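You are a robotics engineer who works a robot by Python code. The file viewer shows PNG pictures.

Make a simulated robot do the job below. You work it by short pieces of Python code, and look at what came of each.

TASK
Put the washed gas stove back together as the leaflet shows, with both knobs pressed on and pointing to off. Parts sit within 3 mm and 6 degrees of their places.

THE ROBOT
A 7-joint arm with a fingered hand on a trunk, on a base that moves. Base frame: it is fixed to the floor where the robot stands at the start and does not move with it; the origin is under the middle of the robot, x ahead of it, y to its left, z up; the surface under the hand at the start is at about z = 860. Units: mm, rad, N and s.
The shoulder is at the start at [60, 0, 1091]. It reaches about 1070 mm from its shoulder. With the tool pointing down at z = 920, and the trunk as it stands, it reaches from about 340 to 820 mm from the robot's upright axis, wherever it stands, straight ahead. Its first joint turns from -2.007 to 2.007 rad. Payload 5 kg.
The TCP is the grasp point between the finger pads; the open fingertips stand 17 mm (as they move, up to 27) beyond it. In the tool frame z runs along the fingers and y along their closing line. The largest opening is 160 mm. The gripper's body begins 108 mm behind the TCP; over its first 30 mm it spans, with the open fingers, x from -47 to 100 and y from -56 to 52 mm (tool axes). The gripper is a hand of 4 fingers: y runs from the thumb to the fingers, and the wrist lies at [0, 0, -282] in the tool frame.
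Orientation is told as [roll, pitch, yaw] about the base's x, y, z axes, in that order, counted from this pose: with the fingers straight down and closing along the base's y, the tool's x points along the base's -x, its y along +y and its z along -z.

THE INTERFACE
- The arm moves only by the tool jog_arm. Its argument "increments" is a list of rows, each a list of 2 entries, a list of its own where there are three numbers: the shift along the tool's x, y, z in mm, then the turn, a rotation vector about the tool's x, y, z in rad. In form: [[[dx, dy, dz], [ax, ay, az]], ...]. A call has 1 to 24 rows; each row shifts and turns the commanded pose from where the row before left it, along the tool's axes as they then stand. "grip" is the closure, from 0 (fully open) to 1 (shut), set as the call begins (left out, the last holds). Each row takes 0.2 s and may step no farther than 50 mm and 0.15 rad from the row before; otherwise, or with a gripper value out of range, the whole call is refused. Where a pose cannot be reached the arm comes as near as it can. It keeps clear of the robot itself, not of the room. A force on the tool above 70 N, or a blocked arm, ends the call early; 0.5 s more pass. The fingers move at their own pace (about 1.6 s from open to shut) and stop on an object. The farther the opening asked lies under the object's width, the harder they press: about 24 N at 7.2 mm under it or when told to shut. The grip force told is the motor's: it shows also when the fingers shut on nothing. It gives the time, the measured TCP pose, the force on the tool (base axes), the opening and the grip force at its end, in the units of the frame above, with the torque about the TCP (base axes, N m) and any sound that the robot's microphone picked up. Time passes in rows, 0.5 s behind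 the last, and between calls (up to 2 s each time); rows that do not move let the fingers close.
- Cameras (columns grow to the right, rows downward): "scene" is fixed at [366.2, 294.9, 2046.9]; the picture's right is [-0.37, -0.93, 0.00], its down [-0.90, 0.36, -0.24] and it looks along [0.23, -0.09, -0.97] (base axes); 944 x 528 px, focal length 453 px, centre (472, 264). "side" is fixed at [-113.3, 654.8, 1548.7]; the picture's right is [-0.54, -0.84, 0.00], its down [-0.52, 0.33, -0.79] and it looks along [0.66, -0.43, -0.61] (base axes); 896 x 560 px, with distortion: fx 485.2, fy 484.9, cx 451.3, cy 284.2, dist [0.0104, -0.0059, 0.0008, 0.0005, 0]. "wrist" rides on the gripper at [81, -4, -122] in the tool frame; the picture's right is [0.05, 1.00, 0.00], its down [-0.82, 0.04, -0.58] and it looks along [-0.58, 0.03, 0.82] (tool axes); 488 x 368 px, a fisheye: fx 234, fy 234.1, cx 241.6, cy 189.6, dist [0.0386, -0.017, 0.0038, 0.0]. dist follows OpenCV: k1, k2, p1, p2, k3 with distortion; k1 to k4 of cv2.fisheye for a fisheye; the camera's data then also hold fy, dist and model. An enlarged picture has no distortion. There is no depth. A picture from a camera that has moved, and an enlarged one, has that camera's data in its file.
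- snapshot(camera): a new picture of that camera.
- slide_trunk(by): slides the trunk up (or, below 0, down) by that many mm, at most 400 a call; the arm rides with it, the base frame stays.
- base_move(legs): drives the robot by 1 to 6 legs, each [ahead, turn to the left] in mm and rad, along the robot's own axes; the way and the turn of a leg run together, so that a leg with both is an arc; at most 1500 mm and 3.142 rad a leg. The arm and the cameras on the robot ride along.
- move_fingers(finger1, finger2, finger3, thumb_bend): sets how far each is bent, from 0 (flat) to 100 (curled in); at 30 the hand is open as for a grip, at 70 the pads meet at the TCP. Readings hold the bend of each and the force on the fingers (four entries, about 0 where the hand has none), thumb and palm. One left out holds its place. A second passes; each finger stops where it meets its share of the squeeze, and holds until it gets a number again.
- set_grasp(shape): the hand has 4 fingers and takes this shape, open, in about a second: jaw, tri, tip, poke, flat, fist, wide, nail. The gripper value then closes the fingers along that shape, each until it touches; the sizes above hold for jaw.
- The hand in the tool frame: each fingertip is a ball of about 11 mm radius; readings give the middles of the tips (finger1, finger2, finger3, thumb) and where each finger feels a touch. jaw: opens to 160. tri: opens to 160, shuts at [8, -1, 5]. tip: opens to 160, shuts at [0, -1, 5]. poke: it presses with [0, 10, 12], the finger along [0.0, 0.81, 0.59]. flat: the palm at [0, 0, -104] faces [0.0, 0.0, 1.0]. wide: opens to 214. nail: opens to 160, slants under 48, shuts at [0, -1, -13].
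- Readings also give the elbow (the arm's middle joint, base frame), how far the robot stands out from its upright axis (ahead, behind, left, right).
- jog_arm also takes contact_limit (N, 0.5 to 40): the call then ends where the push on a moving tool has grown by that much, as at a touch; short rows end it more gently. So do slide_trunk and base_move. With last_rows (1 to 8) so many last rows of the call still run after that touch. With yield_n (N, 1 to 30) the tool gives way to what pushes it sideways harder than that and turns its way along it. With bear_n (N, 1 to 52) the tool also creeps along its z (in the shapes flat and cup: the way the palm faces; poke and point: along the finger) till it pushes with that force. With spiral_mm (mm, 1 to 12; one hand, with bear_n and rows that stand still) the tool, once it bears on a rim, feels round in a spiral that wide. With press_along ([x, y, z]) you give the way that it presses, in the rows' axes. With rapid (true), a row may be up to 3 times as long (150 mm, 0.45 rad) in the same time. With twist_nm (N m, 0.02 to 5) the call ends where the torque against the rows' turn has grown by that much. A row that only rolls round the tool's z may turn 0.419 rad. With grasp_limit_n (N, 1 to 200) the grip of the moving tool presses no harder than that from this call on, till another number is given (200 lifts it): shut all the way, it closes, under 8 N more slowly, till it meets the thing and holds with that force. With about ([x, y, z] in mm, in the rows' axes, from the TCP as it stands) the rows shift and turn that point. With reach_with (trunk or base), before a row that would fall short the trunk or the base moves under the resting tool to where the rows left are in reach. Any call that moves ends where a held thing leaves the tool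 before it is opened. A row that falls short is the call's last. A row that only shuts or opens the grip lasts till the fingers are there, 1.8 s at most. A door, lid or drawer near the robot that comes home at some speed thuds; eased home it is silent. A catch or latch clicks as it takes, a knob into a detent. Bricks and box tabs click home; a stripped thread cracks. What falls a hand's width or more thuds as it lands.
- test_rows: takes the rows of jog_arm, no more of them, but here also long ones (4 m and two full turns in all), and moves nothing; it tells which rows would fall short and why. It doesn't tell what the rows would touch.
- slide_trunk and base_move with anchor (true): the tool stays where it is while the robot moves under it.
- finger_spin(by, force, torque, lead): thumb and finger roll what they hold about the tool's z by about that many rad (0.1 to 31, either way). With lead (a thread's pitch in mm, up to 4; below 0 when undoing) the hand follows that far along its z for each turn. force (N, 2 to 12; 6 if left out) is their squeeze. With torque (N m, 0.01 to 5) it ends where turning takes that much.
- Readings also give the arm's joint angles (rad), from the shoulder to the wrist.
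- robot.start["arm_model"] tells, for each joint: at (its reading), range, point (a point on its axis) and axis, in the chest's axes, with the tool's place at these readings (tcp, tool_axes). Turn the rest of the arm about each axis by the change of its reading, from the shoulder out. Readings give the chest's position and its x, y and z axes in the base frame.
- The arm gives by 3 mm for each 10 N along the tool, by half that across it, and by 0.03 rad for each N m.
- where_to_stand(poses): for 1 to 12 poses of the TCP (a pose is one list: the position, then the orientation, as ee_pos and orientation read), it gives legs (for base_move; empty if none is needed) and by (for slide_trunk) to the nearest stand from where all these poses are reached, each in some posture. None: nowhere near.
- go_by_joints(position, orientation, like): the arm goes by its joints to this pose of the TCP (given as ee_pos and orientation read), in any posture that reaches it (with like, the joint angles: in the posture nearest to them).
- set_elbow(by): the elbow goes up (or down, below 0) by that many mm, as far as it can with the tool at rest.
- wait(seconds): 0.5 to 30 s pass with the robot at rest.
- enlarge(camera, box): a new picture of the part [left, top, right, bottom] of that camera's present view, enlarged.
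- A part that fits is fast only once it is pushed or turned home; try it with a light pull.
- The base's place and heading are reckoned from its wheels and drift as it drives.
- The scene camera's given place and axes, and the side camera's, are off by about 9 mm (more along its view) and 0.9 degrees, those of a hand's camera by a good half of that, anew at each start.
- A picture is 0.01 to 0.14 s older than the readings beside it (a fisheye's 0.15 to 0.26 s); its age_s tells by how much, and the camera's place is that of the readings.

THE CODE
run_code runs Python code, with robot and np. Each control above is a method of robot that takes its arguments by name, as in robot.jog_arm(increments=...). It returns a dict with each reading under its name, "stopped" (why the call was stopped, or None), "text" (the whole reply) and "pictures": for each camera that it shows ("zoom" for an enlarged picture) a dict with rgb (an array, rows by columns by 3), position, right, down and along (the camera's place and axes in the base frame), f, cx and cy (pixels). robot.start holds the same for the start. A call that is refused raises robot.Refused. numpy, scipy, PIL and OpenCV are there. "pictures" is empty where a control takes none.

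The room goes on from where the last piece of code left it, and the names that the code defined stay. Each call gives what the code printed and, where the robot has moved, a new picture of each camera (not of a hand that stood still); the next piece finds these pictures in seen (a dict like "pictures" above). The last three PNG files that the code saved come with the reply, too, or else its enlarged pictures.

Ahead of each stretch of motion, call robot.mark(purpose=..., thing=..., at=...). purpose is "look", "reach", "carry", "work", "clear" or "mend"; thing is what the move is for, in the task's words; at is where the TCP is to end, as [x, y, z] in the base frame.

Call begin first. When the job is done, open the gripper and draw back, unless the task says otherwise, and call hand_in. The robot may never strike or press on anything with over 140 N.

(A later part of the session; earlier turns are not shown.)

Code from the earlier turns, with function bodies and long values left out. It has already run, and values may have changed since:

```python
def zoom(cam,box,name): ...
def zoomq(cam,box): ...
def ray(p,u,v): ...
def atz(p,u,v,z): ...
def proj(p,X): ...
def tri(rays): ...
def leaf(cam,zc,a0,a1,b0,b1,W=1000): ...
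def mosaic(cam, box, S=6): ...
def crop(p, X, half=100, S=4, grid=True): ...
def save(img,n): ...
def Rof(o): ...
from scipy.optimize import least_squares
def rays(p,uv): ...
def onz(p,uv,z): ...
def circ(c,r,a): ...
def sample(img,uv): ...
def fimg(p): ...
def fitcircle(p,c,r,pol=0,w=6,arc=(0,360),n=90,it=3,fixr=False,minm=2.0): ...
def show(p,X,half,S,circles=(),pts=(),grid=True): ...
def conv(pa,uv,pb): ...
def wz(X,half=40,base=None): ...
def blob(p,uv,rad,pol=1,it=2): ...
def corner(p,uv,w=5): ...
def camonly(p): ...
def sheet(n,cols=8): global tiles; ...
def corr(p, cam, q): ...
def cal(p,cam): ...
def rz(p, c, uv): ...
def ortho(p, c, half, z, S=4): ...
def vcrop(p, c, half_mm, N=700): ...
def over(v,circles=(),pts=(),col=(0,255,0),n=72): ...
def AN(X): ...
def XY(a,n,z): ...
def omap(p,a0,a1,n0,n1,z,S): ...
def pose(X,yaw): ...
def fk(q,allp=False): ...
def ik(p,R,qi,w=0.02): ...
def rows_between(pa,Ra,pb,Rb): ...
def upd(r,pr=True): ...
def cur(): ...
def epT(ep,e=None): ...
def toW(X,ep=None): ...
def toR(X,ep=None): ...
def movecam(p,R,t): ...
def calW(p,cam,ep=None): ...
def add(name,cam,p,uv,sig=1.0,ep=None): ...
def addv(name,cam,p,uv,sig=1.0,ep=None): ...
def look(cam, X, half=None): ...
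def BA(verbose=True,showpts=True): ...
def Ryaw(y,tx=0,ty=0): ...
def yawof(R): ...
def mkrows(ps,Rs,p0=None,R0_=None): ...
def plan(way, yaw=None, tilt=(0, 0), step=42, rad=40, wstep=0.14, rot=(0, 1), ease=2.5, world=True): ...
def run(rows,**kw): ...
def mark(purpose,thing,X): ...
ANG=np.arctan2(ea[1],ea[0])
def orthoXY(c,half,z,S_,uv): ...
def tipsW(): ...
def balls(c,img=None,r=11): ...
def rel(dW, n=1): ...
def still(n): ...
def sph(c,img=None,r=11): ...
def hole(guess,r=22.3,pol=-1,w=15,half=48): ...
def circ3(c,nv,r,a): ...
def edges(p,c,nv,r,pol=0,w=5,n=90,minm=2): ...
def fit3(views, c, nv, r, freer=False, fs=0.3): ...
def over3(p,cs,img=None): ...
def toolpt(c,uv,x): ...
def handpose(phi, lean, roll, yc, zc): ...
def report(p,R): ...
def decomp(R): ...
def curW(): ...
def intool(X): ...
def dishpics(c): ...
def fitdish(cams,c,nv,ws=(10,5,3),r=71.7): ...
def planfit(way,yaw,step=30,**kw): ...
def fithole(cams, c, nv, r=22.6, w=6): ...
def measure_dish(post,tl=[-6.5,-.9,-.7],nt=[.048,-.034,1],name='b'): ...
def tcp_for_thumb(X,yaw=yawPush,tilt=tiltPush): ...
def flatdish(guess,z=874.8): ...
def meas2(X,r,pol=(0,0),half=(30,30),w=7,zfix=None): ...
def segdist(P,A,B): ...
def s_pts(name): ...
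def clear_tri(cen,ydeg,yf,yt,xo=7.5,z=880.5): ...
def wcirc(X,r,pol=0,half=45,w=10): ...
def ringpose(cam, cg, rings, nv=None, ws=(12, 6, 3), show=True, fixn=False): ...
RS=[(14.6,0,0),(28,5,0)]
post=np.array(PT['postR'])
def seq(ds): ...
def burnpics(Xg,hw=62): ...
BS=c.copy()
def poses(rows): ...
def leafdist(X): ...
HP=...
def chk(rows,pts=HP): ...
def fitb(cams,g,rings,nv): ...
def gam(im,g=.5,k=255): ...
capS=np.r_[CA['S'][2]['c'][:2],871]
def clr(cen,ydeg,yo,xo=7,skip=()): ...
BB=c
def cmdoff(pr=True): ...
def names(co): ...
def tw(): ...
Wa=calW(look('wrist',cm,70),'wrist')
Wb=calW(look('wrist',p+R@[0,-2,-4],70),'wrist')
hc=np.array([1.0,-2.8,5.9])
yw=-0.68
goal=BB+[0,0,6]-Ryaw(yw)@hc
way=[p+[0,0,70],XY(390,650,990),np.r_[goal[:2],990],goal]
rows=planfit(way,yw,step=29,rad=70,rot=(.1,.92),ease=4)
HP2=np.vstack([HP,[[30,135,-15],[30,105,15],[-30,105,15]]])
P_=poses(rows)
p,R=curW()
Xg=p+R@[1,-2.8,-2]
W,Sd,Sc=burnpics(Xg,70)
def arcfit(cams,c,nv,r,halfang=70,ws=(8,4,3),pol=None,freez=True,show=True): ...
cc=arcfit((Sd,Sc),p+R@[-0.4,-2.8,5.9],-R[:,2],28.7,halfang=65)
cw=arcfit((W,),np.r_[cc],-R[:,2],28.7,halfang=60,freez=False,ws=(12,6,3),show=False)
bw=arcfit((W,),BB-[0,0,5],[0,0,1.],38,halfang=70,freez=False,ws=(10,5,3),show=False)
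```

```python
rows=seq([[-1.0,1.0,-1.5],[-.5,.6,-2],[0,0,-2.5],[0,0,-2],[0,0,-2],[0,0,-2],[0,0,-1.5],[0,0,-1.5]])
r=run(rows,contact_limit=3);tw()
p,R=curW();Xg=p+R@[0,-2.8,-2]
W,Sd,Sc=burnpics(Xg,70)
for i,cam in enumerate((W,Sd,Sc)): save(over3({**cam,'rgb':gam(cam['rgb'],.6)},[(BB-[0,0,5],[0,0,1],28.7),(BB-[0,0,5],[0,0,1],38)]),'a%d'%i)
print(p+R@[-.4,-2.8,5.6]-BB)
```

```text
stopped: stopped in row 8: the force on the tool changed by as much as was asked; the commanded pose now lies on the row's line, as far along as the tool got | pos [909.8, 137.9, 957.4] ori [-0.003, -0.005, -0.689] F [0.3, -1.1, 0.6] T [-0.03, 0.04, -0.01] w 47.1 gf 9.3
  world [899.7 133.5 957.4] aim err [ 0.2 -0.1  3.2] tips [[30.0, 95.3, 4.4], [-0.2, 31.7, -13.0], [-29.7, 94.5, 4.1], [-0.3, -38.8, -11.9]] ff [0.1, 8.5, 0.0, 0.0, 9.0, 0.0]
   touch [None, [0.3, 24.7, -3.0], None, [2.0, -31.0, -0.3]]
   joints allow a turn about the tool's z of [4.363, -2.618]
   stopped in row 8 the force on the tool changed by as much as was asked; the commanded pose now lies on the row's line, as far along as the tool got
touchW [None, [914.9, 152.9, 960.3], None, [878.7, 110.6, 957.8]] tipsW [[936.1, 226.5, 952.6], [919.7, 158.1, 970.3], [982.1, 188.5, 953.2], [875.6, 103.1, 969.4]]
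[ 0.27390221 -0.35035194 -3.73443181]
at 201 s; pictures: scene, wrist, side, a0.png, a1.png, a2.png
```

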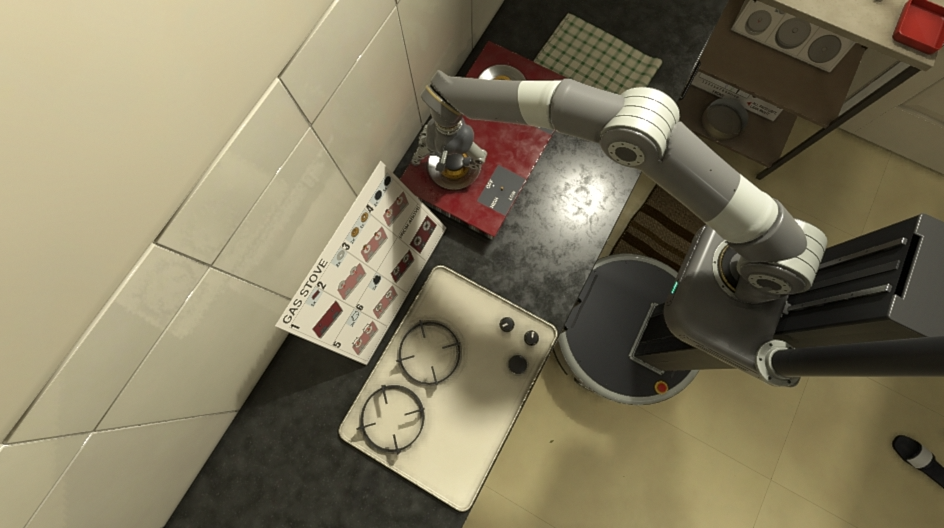

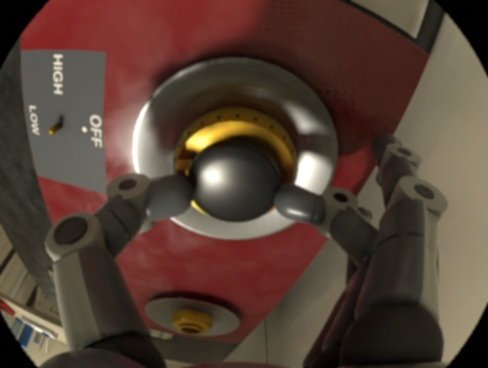

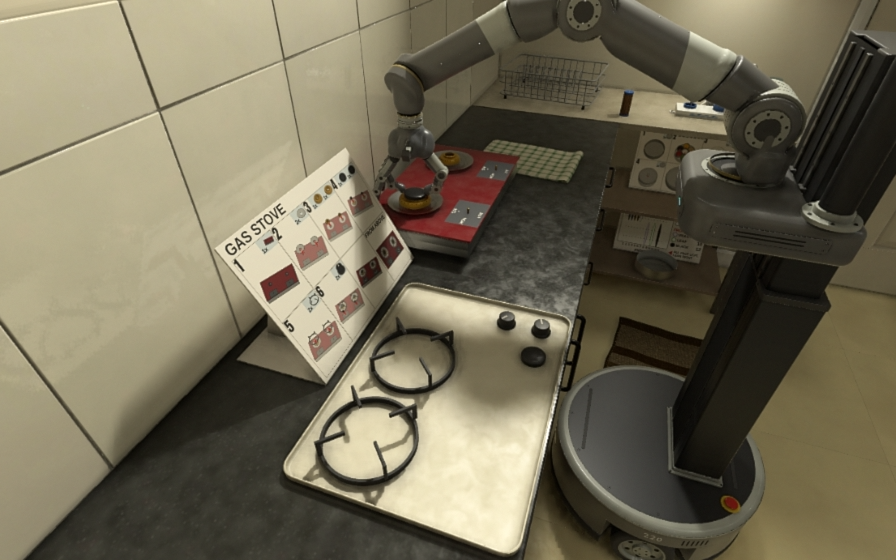

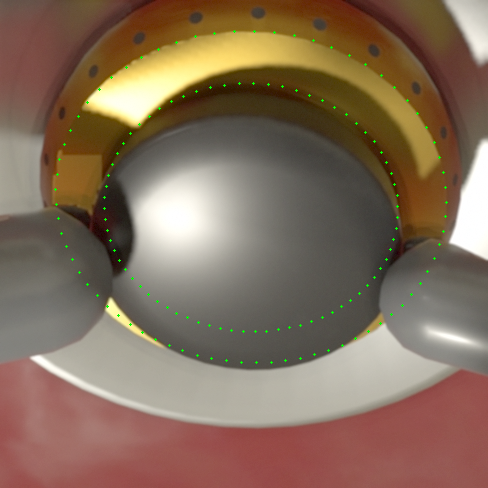

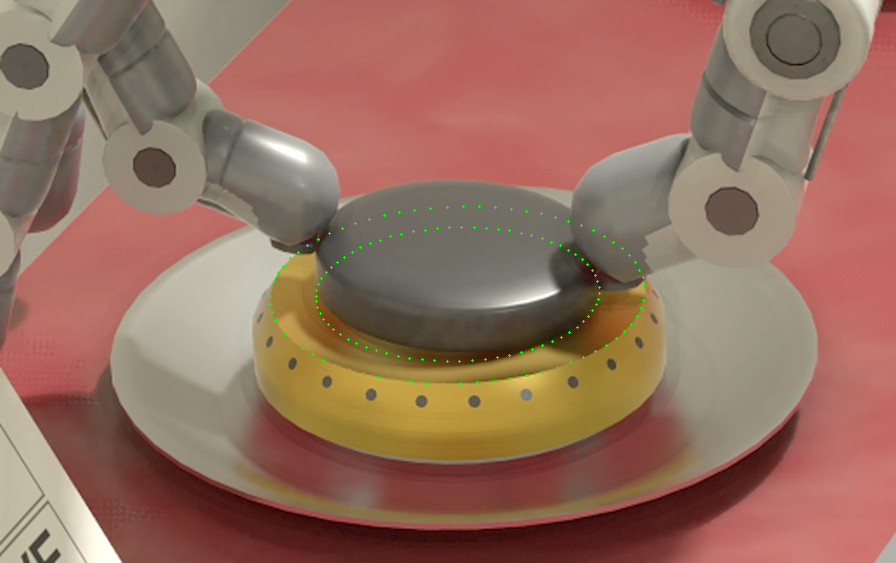

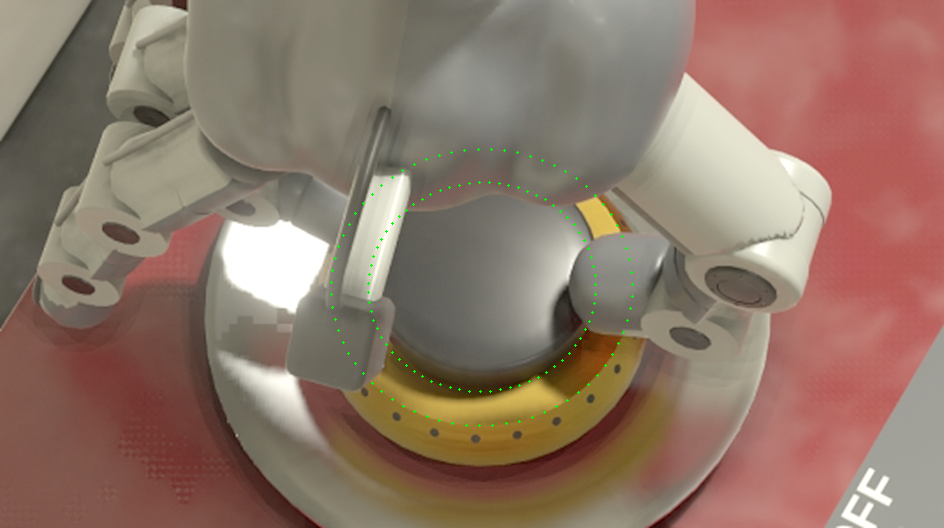

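```python
p,R=curW()
mark('clear','big burner cap',p+[0,0,30])
r=run(seq([[0,0,0],[0,0,2],[0,0,6],[0,0,11],[0,0,11]]),grip=0.672)
p,R=curW()
yw=np.radians(247)+ANG-np.pi/2; TL=(0.04,0); Rg=Ryaw(yw,*TL)
gC=np.r_[capS[:2],873.3]-Rg@[0.5,-2.3,-5.3]
hov=gC+[0,0,19]
mark('reach','small burner cap',gC)
rows=planfit([XY(390,650,995),np.r_[hov[:2],960],hov],yw,tilt=TL,step=34,rad=80,rot=(.03,.92),ease=2.5,wstep=.145);chk(rows,HP2)
print([(AN(q[0]).round().astype(int).tolist(),round(q[0][2])) for q in poses(rows)])
if len(rows)<=24:
    r=run(rows,grip=0.73);tw()
    F,W=wcirc(np.r_[capS[:2],868.5],24,1,half=55,w=10);print(F['c'],F['r'],capS,intool(F['c']))
    save(over({**W,'rgb':gam(W['rgb'],.6)},[(F['c'],F['r'])]),'a')
Sd=calW(look('side',BB,22),'side');Sc=calW(look('scene',BB,20),'scene')
for i,cam in enumerate((Sd,Sc)): save(over3({**cam,'rgb':gam(cam['rgb'],.6)},[(BB-[0,0,3],[0,0,1],28.7),(BB-[0,0,5],[0,0,1],38)]),'a%d'%i)
```

```text
stopped: None | pos [909.8, 138.5, 988.6] ori [-0.001, -0.005, -0.689] F [-0.2, 0.4, 0.1] T [0.01, 0.0, -0.03] w 52.2 gf 0.1
  world [899.7 134.1 988.6] aim err [0.  0.6 1.2] tips [[29.8, 120.0, -10.7], [-0.2, 36.5, -8.0], [-30.5, 124.3, -13.9], [0.0, -39.0, -11.0]] ff [0.0, 0.0, 0.1, 0.0, 0.0, 0.0]
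   joints allow a turn about the tool's z of [4.363, -2.618]
rows 22 step 34.0
leaflet 12.5 wall 31.3
[([456, 775], 989), ([446, 757], 990), ([432, 730], 991), ([417, 703], 992), ([401, 677], 993), ([383, 653], 992), ([363, 630], 991), ([341, 608], 989), ([318, 588], 987), ([295, 568], 984), ([272, 548], 982), ([249, 528], 979), ([225, 508], 976), ([202, 488], 974), ([179, 469], 971), ([156, 449], 969), ([133, 429], 966), ([110, 409], 959), ([90, 392], 944), ([80, 383], 918), ([79, 383], 897), ([79, 383], 887)]
stopped: None | pos [360.2, 191.5, 885.8] ori [-0.039, 0.001, 1.835] F [0.4, -0.5, 0.0] T [0.0, -0.01, 0.02] w 42.3 gf 0.1
  world [349.5 180.8 885.8] aim err [ 2.1  2.2 -1.1] tips [[30.4, 123.0, -13.6], [-0.2, 31.8, -11.2], [-30.8, 124.8, -15.5], [-0.2, -35.0, -13.4]] ff [0.1, 0.1, 0.0, 0.0, 0.0, 0.1]
   joints allow a turn about the tool's z of [6.109, -1.745]
touchW [] tipsW [[239.0, 117.9, 894.6], [318.5, 172.2, 895.8], [220.6, 176.3, 896.4], [382.6, 190.3, 900.6]]
[349.08490177 179.12598858 868.5       ] 25.96421710020065 [349.61248611 178.62074612 871.        ] [ 1.4283774   1.5357196  17.25467967]
at 208 s; pictures: scene, wrist, side, a.png, a0.png, a1.png
```

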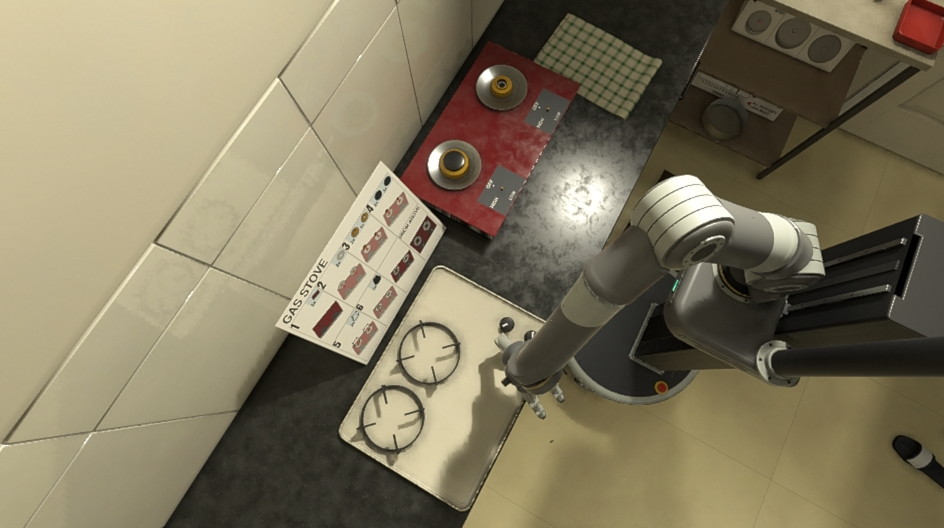

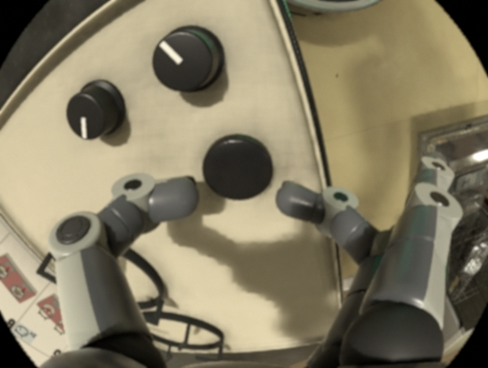

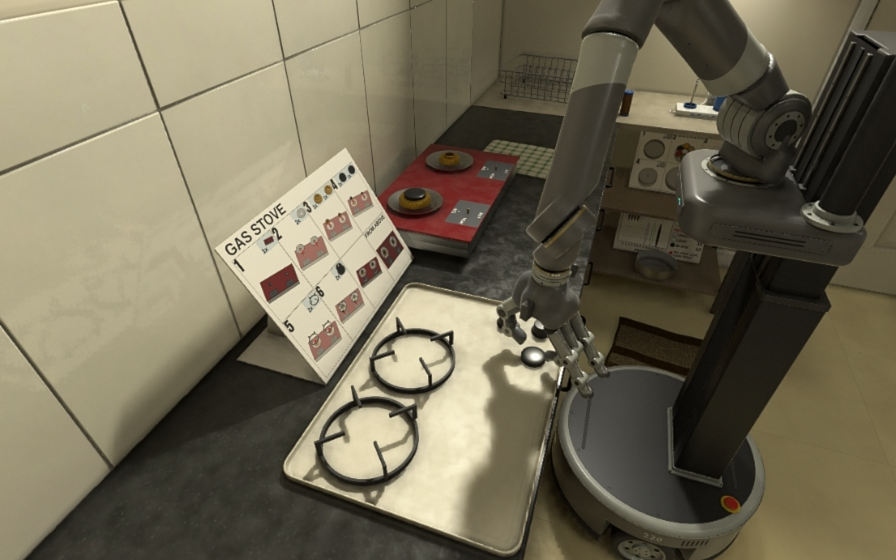

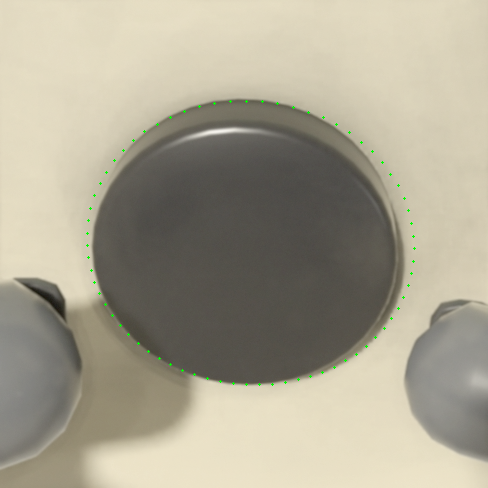

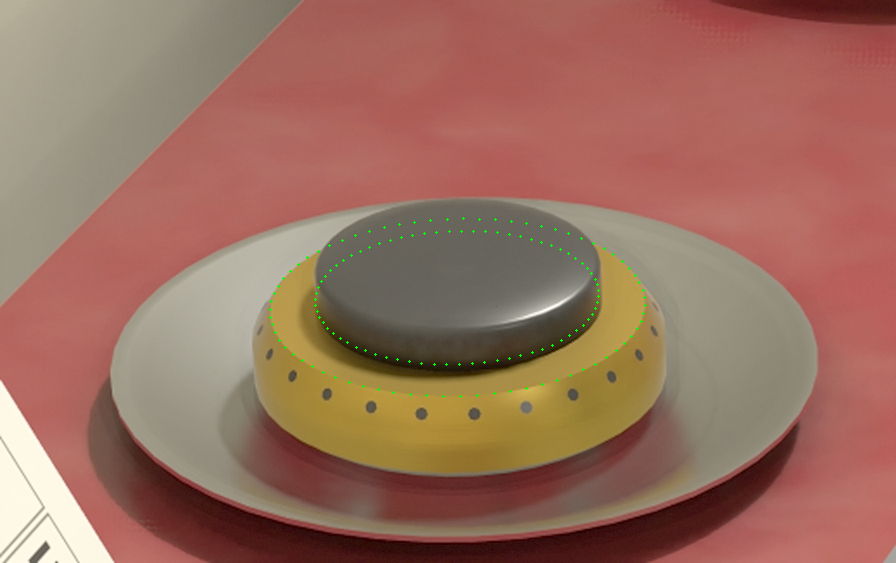

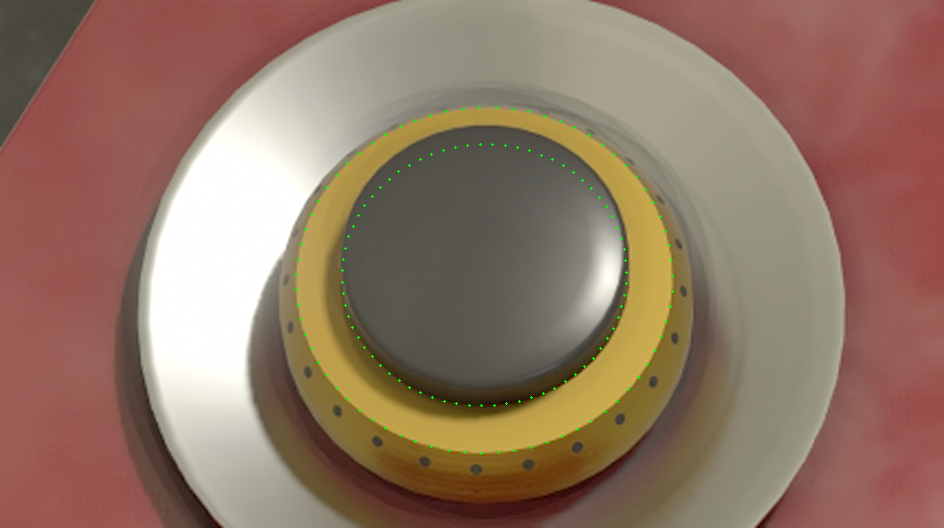

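```python
r=run(seq([[0,0,-4],[0,0,-5],[0,0,-4],[0,0,-3],[0,0,-2],[0,0,-1]]),contact_limit=3);tw()
print(intool(np.r_[capS[:2],870]))
p,R=curW()
W=calW(look('wrist',capS,55),'wrist');Sd=calW(look('side',capS,25),'side');save(gam(W['rgb'],.6),'a');save(gam(Sd['rgb'],.6),'b')
```

```text
stopped: None | pos [358.8, 192.2, 866.9] ori [-0.039, 0.001, 1.835] F [-0.2, -0.4, -0.1] T [-0.02, -0.03, 0.01] w 42.3 gf 0.0
  world [348.1 181.4 866.9] aim err [-1.4  0.7  0.1] tips [[30.4, 123.0, -13.6], [-0.2, 31.8, -11.2], [-30.8, 124.8, -15.5], [-0.2, -35.0, -13.4]] ff [0.0, 0.0, 0.1, 0.0, 0.0, 0.0]
   joints allow a turn about the tool's z of [6.109, -1.745]
touchW [] tipsW [[237.6, 118.6, 875.7], [317.1, 172.9, 876.9], [219.1, 177.0, 877.5], [381.2, 191.0, 881.7]]
[ 3.11987741 -0.7971677  -3.06813303]
at 210 s; pictures: scene, wrist, side, a.png, b.png
```

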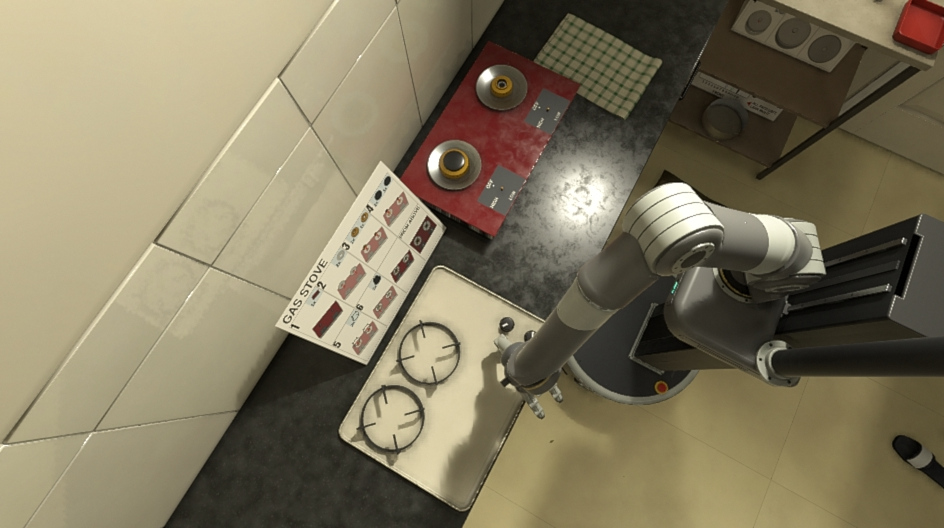

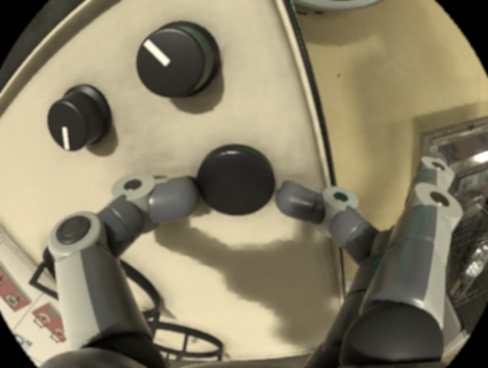

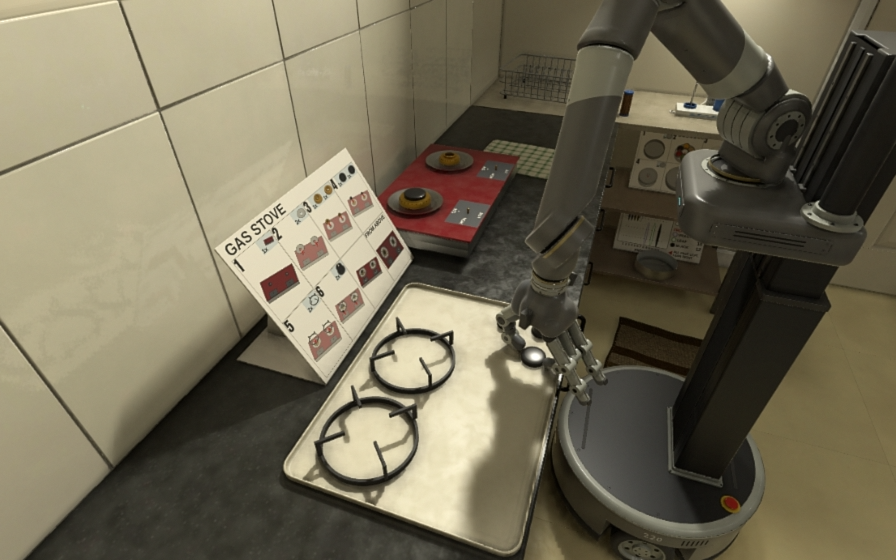

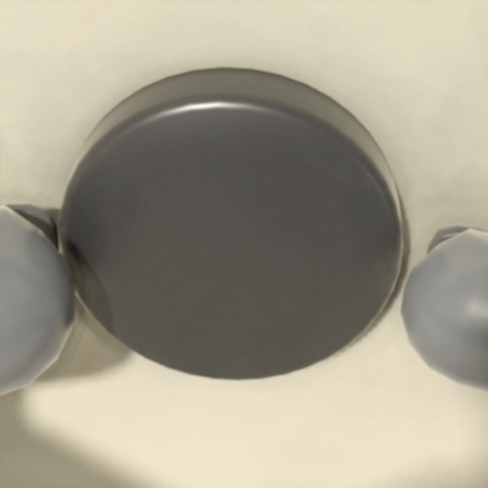

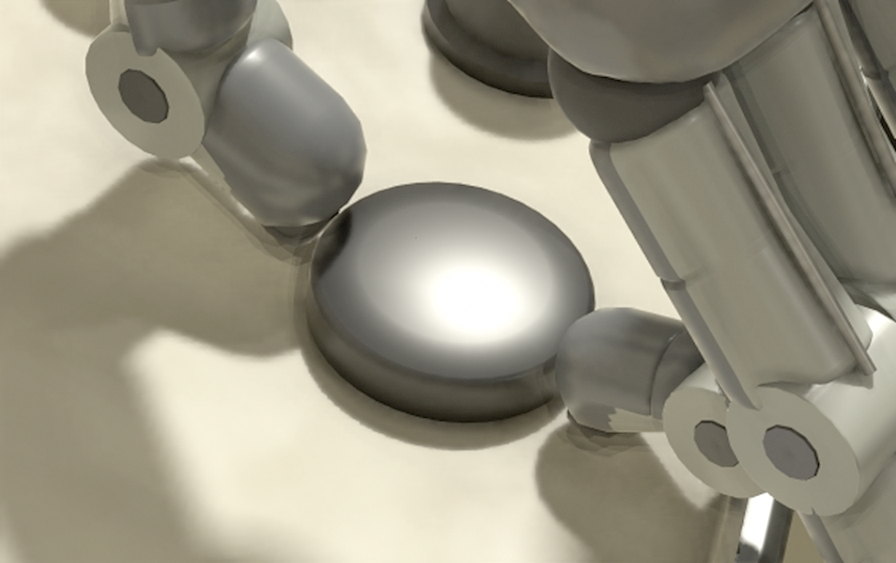

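```python
r=run(still(7),grip=1.0,grasp_limit_n=10,bear_n=4);tw()
p,R=curW();Wa=calW(look('wrist',capS,55),'wrist');Sd=calW(look('side',capS,25),'side');save(gam(Wa['rgb'],.6),'a');save(gam(Sd['rgb'],.6),'b')
```

```text
stopped: None | pos [358.8, 192.2, 867.2] ori [-0.039, 0.001, 1.833] F [0.7, -0.4, 3.1] T [0.02, 0.01, -0.01] w 39.2 gf 10.3
  world [348.1 181.4 867.2] aim err [0.  0.  0.3] tips [[29.6, 102.9, 2.4], [0.3, 30.3, -13.4], [-29.5, 96.2, 4.2], [0.0, -33.3, -14.8]] ff [0.0, 8.3, 0.0, 0.0, 8.9, 0.0]
   mean force [0.94, -0.14, 4.06]
   touch [None, [1.2, 23.1, -5.4], None, [2.3, -24.1, -2.2]]
   joints allow a turn about the tool's z of [6.109, -1.745]
touchW [None, [326.0, 174.0, 871.7], None, [371.8, 185.7, 870.3]] tipsW [[257.2, 125.2, 860.8], [318.5, 172.8, 879.4], [247.7, 183.9, 859.2], [379.6, 190.3, 883.3]]
at 212 s; pictures: scene, wrist, side, a.png, b.png
```

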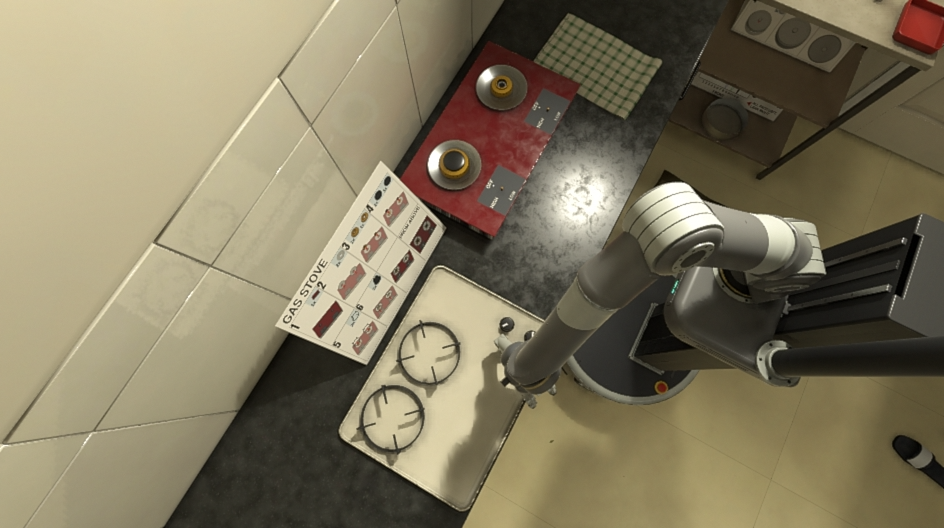

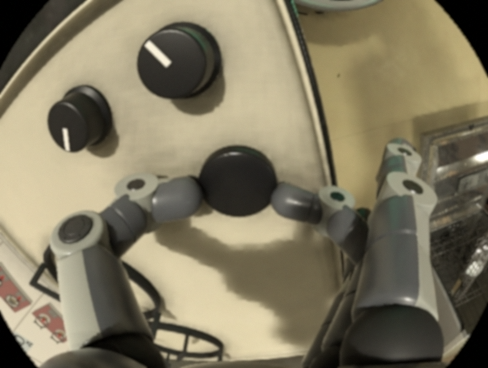

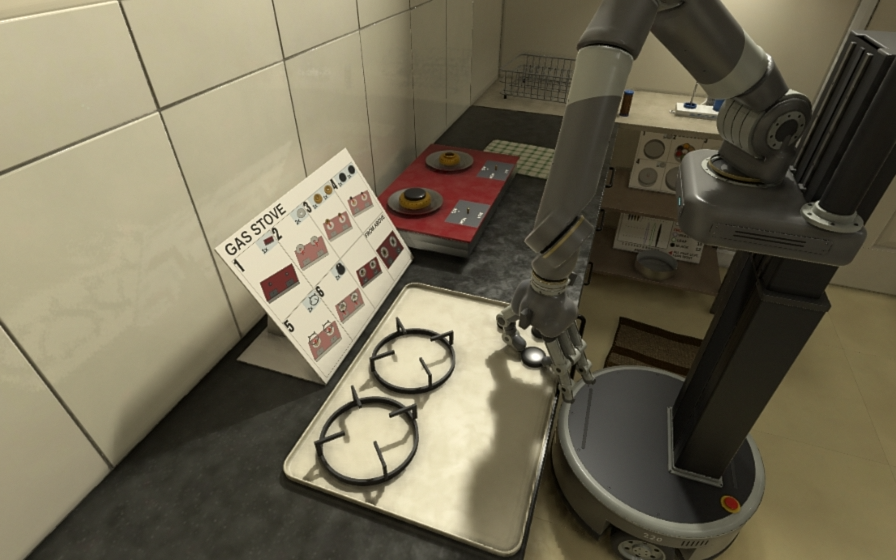

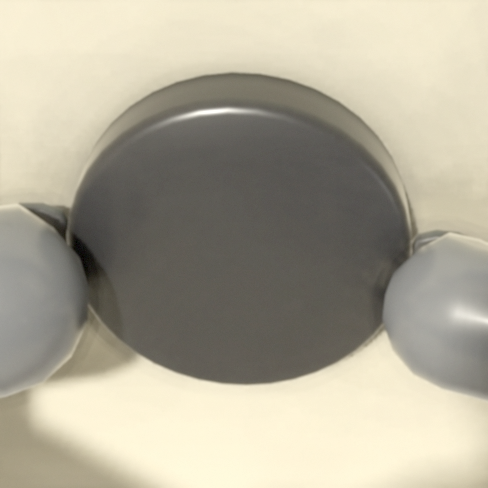

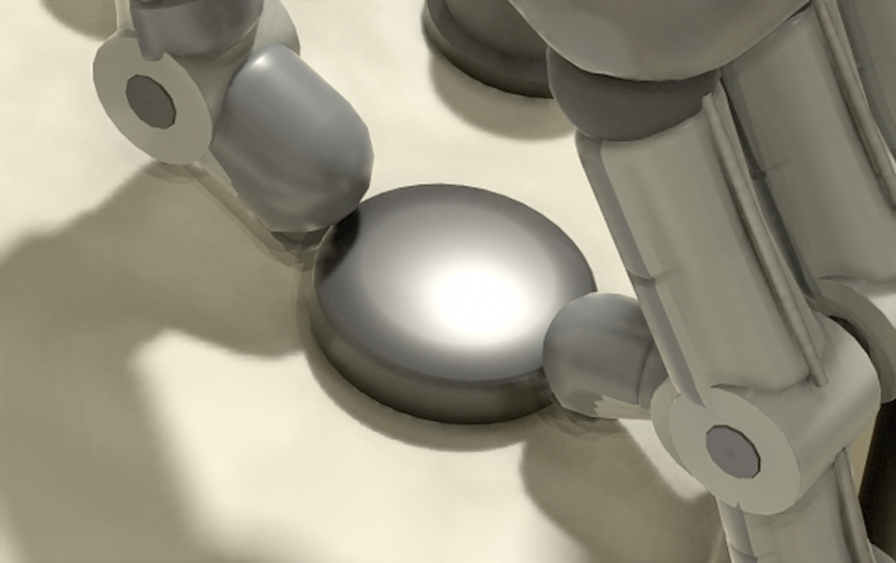

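```python
mark('carry','small burner cap',BS+[0,0,0])
r=run(seq([[0,0,2],[0,0,4],[0,0,5],[0,0,5],[0,0,3]]));tw()
p,R=curW();Wb=calW(look('wrist',p+R@[3,-.8,-3.8],55),'wrist');save(np.hstack([gam(Wa['rgb'],.6),gam(Wb['rgb'],.6)]),'a')
Sd=calW(look('side',BS,20),'side');Sc=calW(look('scene',BS,20),'scene')
c,nv2=fitb((Sd,Sc),BS,RS,np.array([0,0,1.]));print(c-post);BS=c
save(np.hstack([gam(Wa['rgb'],.6),gam(Wb['rgb'],.6)]),'b')
```

```text
stopped: None | pos [358.0, 190.5, 883.7] ori [-0.039, 0.0, 1.835] F [-0.3, -0.2, -0.4] T [0.02, -0.03, 0.01] w 38.0 gf 10.3
  world [347.3 179.7 883.7] aim err [-0.8 -1.7 -2.5] tips [[29.6, 102.9, 2.4], [0.1, 29.7, -11.3], [-30.1, 93.3, 4.3], [0.3, -31.8, -14.2]] ff [0.1, 10.1, 0.0, 0.1, 7.7, 0.0]
   touch [None, [1.1, 23.4, -2.8], None, [2.0, -23.3, -2.5]]
   joints allow a turn about the tool's z of [6.109, -1.745]
touchW [None, [325.0, 172.3, 885.6], None, [370.2, 184.1, 887.1]] tipsW [[256.5, 123.3, 877.3], [318.4, 171.4, 893.8], [249.6, 183.4, 875.8], [377.5, 187.9, 899.1]]
ring [1066.4  -79.7  955.5] n [-0.    -0.002  1.   ] e 0.05 tool [ 445.4 -623.7  -47.5] n tool [-0.002  0.038  0.999]
[0.4017611  0.68878363 8.73095942]
at 213 s; pictures: scene, wrist, side, a.png, b.png
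```

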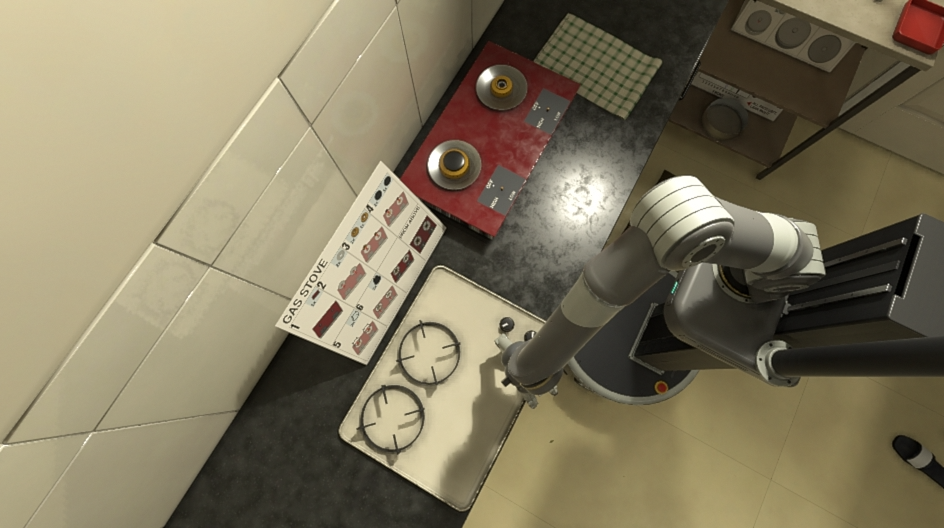

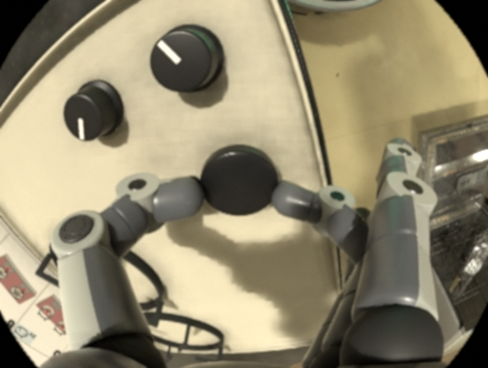

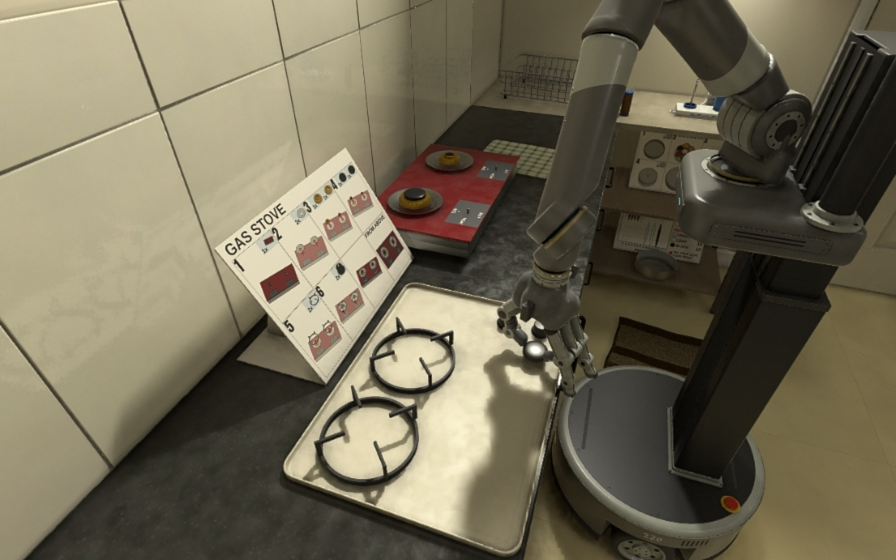

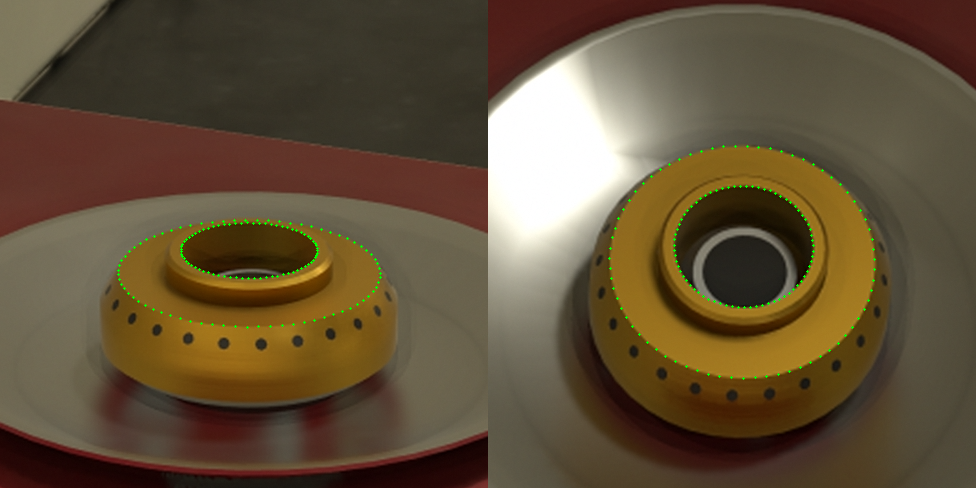

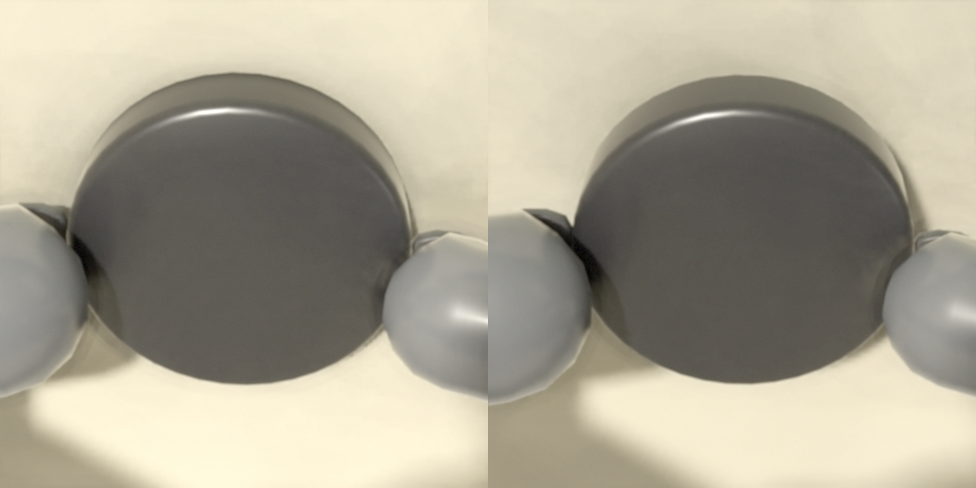

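```python
p,R=curW(); hc=np.array([2.6,0.0,3.9]); yw=-0.72; TL=(0.039,0)
goal=BS+[0,0,6]-Ryaw(yw,*TL)@hc
way=[p+[0,0,70],XY(380,590,995),np.r_[goal[:2],995],goal]
rows=planfit(way,yw,tilt=TL,step=36,rad=70,rot=(.05,.95),ease=3.5,wstep=.147)
chk(rows,HP2)
print([(AN(q[0]).round().astype(int).tolist(),round(q[0][2])) for q in poses(rows)])
if len(rows)<=24:
    r=run(rows);tw()
    p,R=curW();Xg=p+R@[2.6,0,-2]
    W,Sd,Sc=burnpics(Xg,62)
    for i,cam in enumerate((W,Sd,Sc)): save(over3({**cam,'rgb':gam(cam['rgb'],.6)},[(p+R@hc,[0,0,1],23.7),(BS-[0,0,5],[0,0,1],28)]),'a%d'%i)
    print(p+R@hc-BS)
```

```text
rows 24 step 40.0
leaflet 91.8 wall 25.8
[([78, 383], 894), ([79, 384], 914), ([89, 391], 940), ([118, 411], 958), ([151, 433], 964), ([184, 455], 968), ([216, 478], 973), ([249, 500], 977), ([282, 523], 982), ([314, 545], 986), ([347, 567], 990), ([381, 588], 993), ([415, 609], 995), ([450, 628], 995), ([486, 647], 995), ([521, 666], 995), ([556, 685], 995), ([591, 703], 995), ([626, 722], 995), ([661, 741], 995), ([696, 760], 994), ([722, 774], 989), ([734, 781], 975), ([734, 781], 965)]
stopped: None | pos [1076.6, -78.9, 966.3] ori [-0.04, 0.002, -0.733] F [-0.3, -0.4, -0.9] T [-0.03, -0.01, 0.03] w 37.8 gf 9.1
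  world [1069.   -81.4  966.3] aim err [ 0.5 -0.1  0.9] tips [[29.6, 102.9, 2.4], [0.1, 29.7, -11.3], [-30.1, 93.3, 4.3], [0.3, -31.8, -14.2]] ff [0.1, 14.2, 0.0, 0.0, 7.4, 0.1]
   touch [None, [1.2, 24.3, -2.3], None, [2.3, -23.1, -2.6]]
   joints allow a turn about the tool's z of [4.189, -2.094]
touchW [None, [1084.2, -62.3, 967.6], None, [1052.1, -97.1, 969.8]] tipsW [[1114.6, 15.3, 959.8], [1088.8, -58.7, 976.4], [1153.0, -31.4, 958.2], [1048.2, -104.6, 981.8]]
[ 0.49110565 -0.10488645  6.8876088 ]
at 218 s; pictures: scene, wrist, side, a0.png, a1.png, a2.png
```

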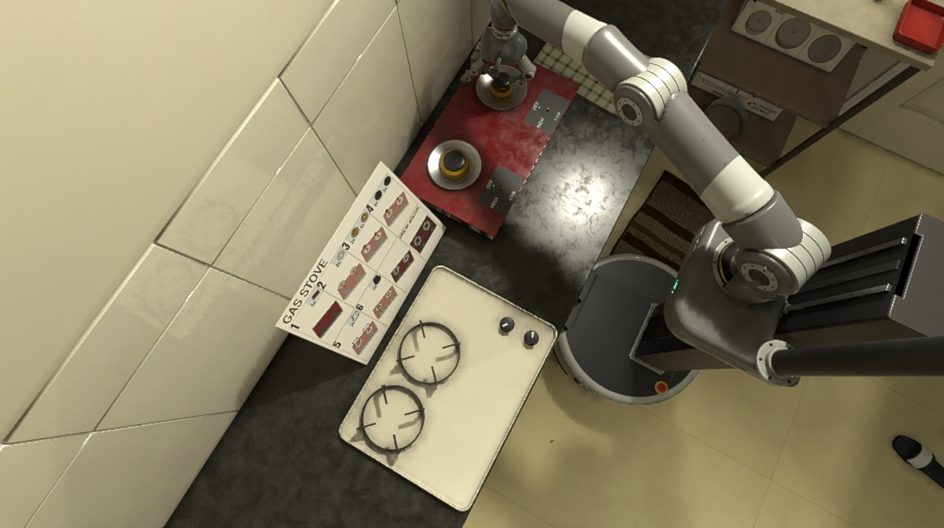

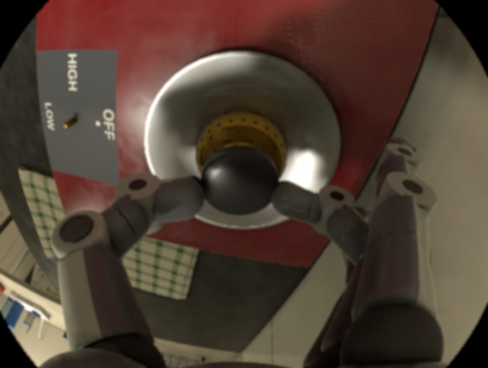

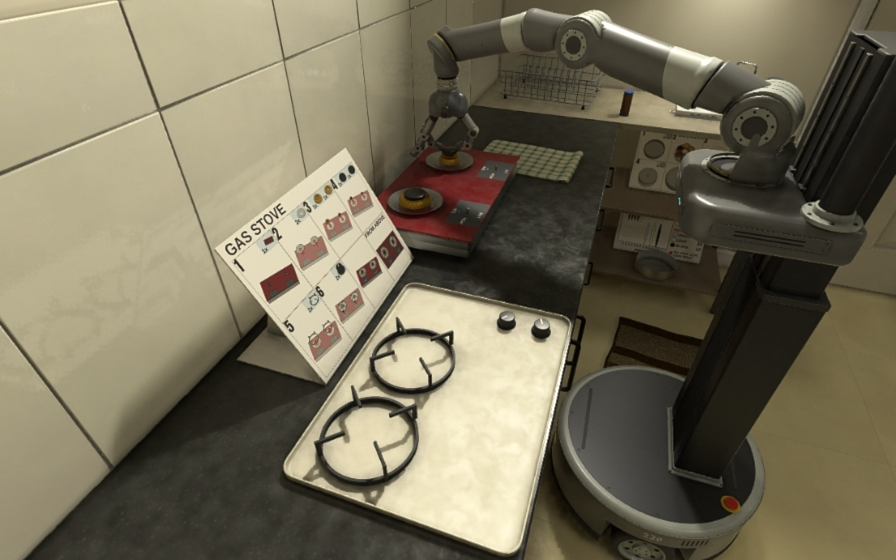

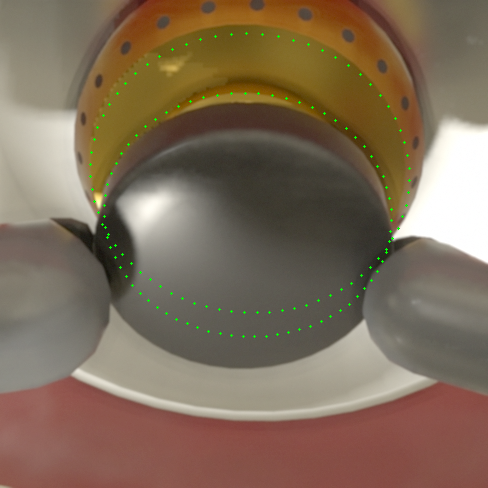

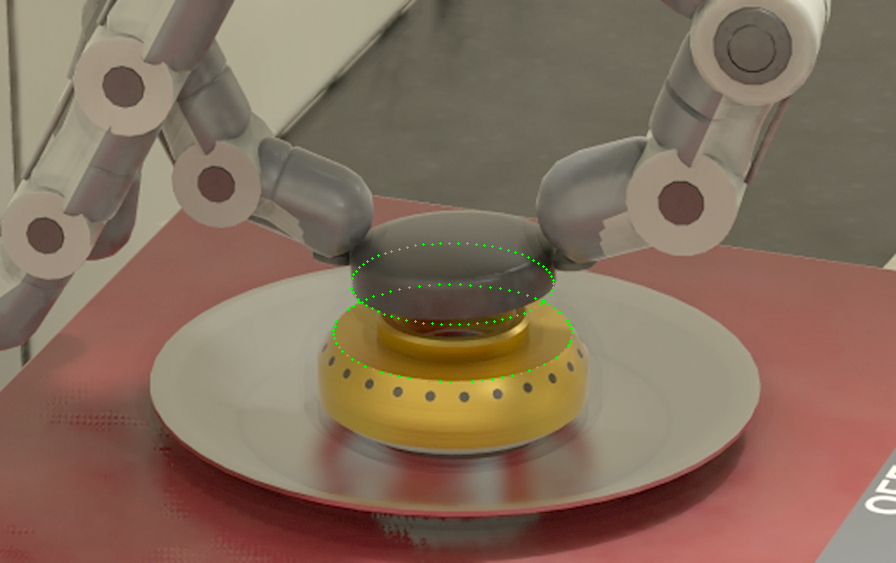

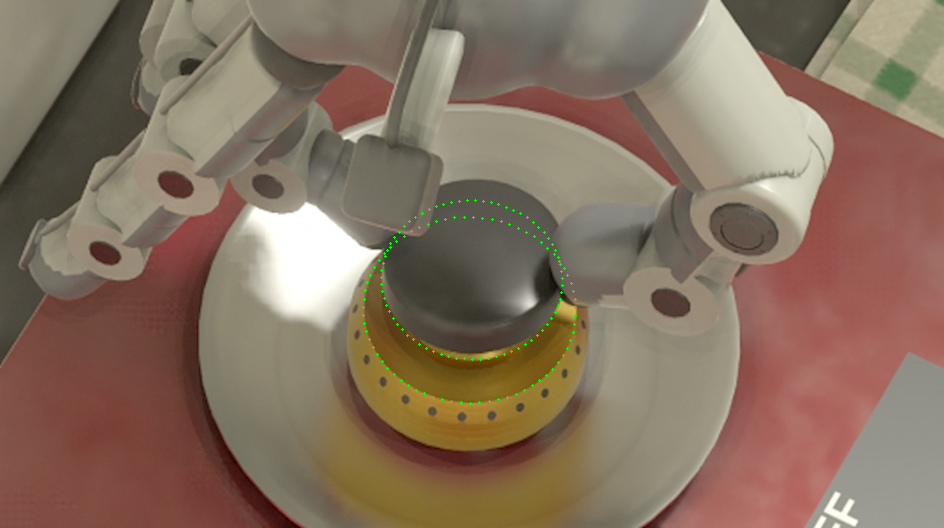

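```python
rows=seq([[-.7,.5,-1.5],[-.3,.2,-2],[0,0,-2.5],[0,0,-2],[0,0,-2],[0,0,-1.5],[0,0,-1.5],[0,0,-1]])
r=run(rows,contact_limit=3);tw()
p,R=curW();Xg=p+R@[2,0,-2]
W,Sd,Sc=burnpics(Xg,62)
for i,cam in enumerate((Sd,Sc)): save(over3({**cam,'rgb':gam(cam['rgb'],.6)},[(BS-[0,0,4],[0,0,1],23.7),(BS-[0,0,5],[0,0,1],28)]),'a%d'%i)
print(p+R@[1.6,0,3.9]-BS)
```

```text
stopped: stopped in row 7: the force on the tool changed by as much as was asked; the commanded pose now lies on the row's line, as far along as the tool got | pos [1075.8, -79.2, 956.5] ori [-0.037, -0.002, -0.732] F [-0.4, -0.6, 1.0] T [0.03, 0.0, -0.05] w 37.6 gf 4.6
  world [1068.2  -81.7  956.5] aim err [ 0.2 -1.   4.2] tips [[30.1, 108.2, -1.5], [0.1, 29.7, -11.3], [-30.0, 100.1, 0.5], [0.3, -31.8, -14.2]] ff [0.0, 10.1, 0.1, 0.0, 4.8, 0.0]
   touch [None, [2.7, 24.7, -2.9], None, [2.1, -22.3, -1.8]]
   joints allow a turn about the tool's z of [4.189, -2.094]
   stopped in row 7 the force on the tool changed by as much as was asked; the commanded pose now lies on the row's line, as far along as the tool got
touchW [None, [1082.5, -61.3, 958.5], None, [1052.0, -97.0, 959.1]] tipsW [[1116.9, 19.5, 953.9], [1088.0, -59.0, 966.7], [1156.7, -26.3, 952.4], [1047.3, -104.9, 971.9]]
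[ 0.46393475 -1.07738703 -2.92124153]
at 220 s; pictures: scene, wrist, side, a0.png, a1.png
```

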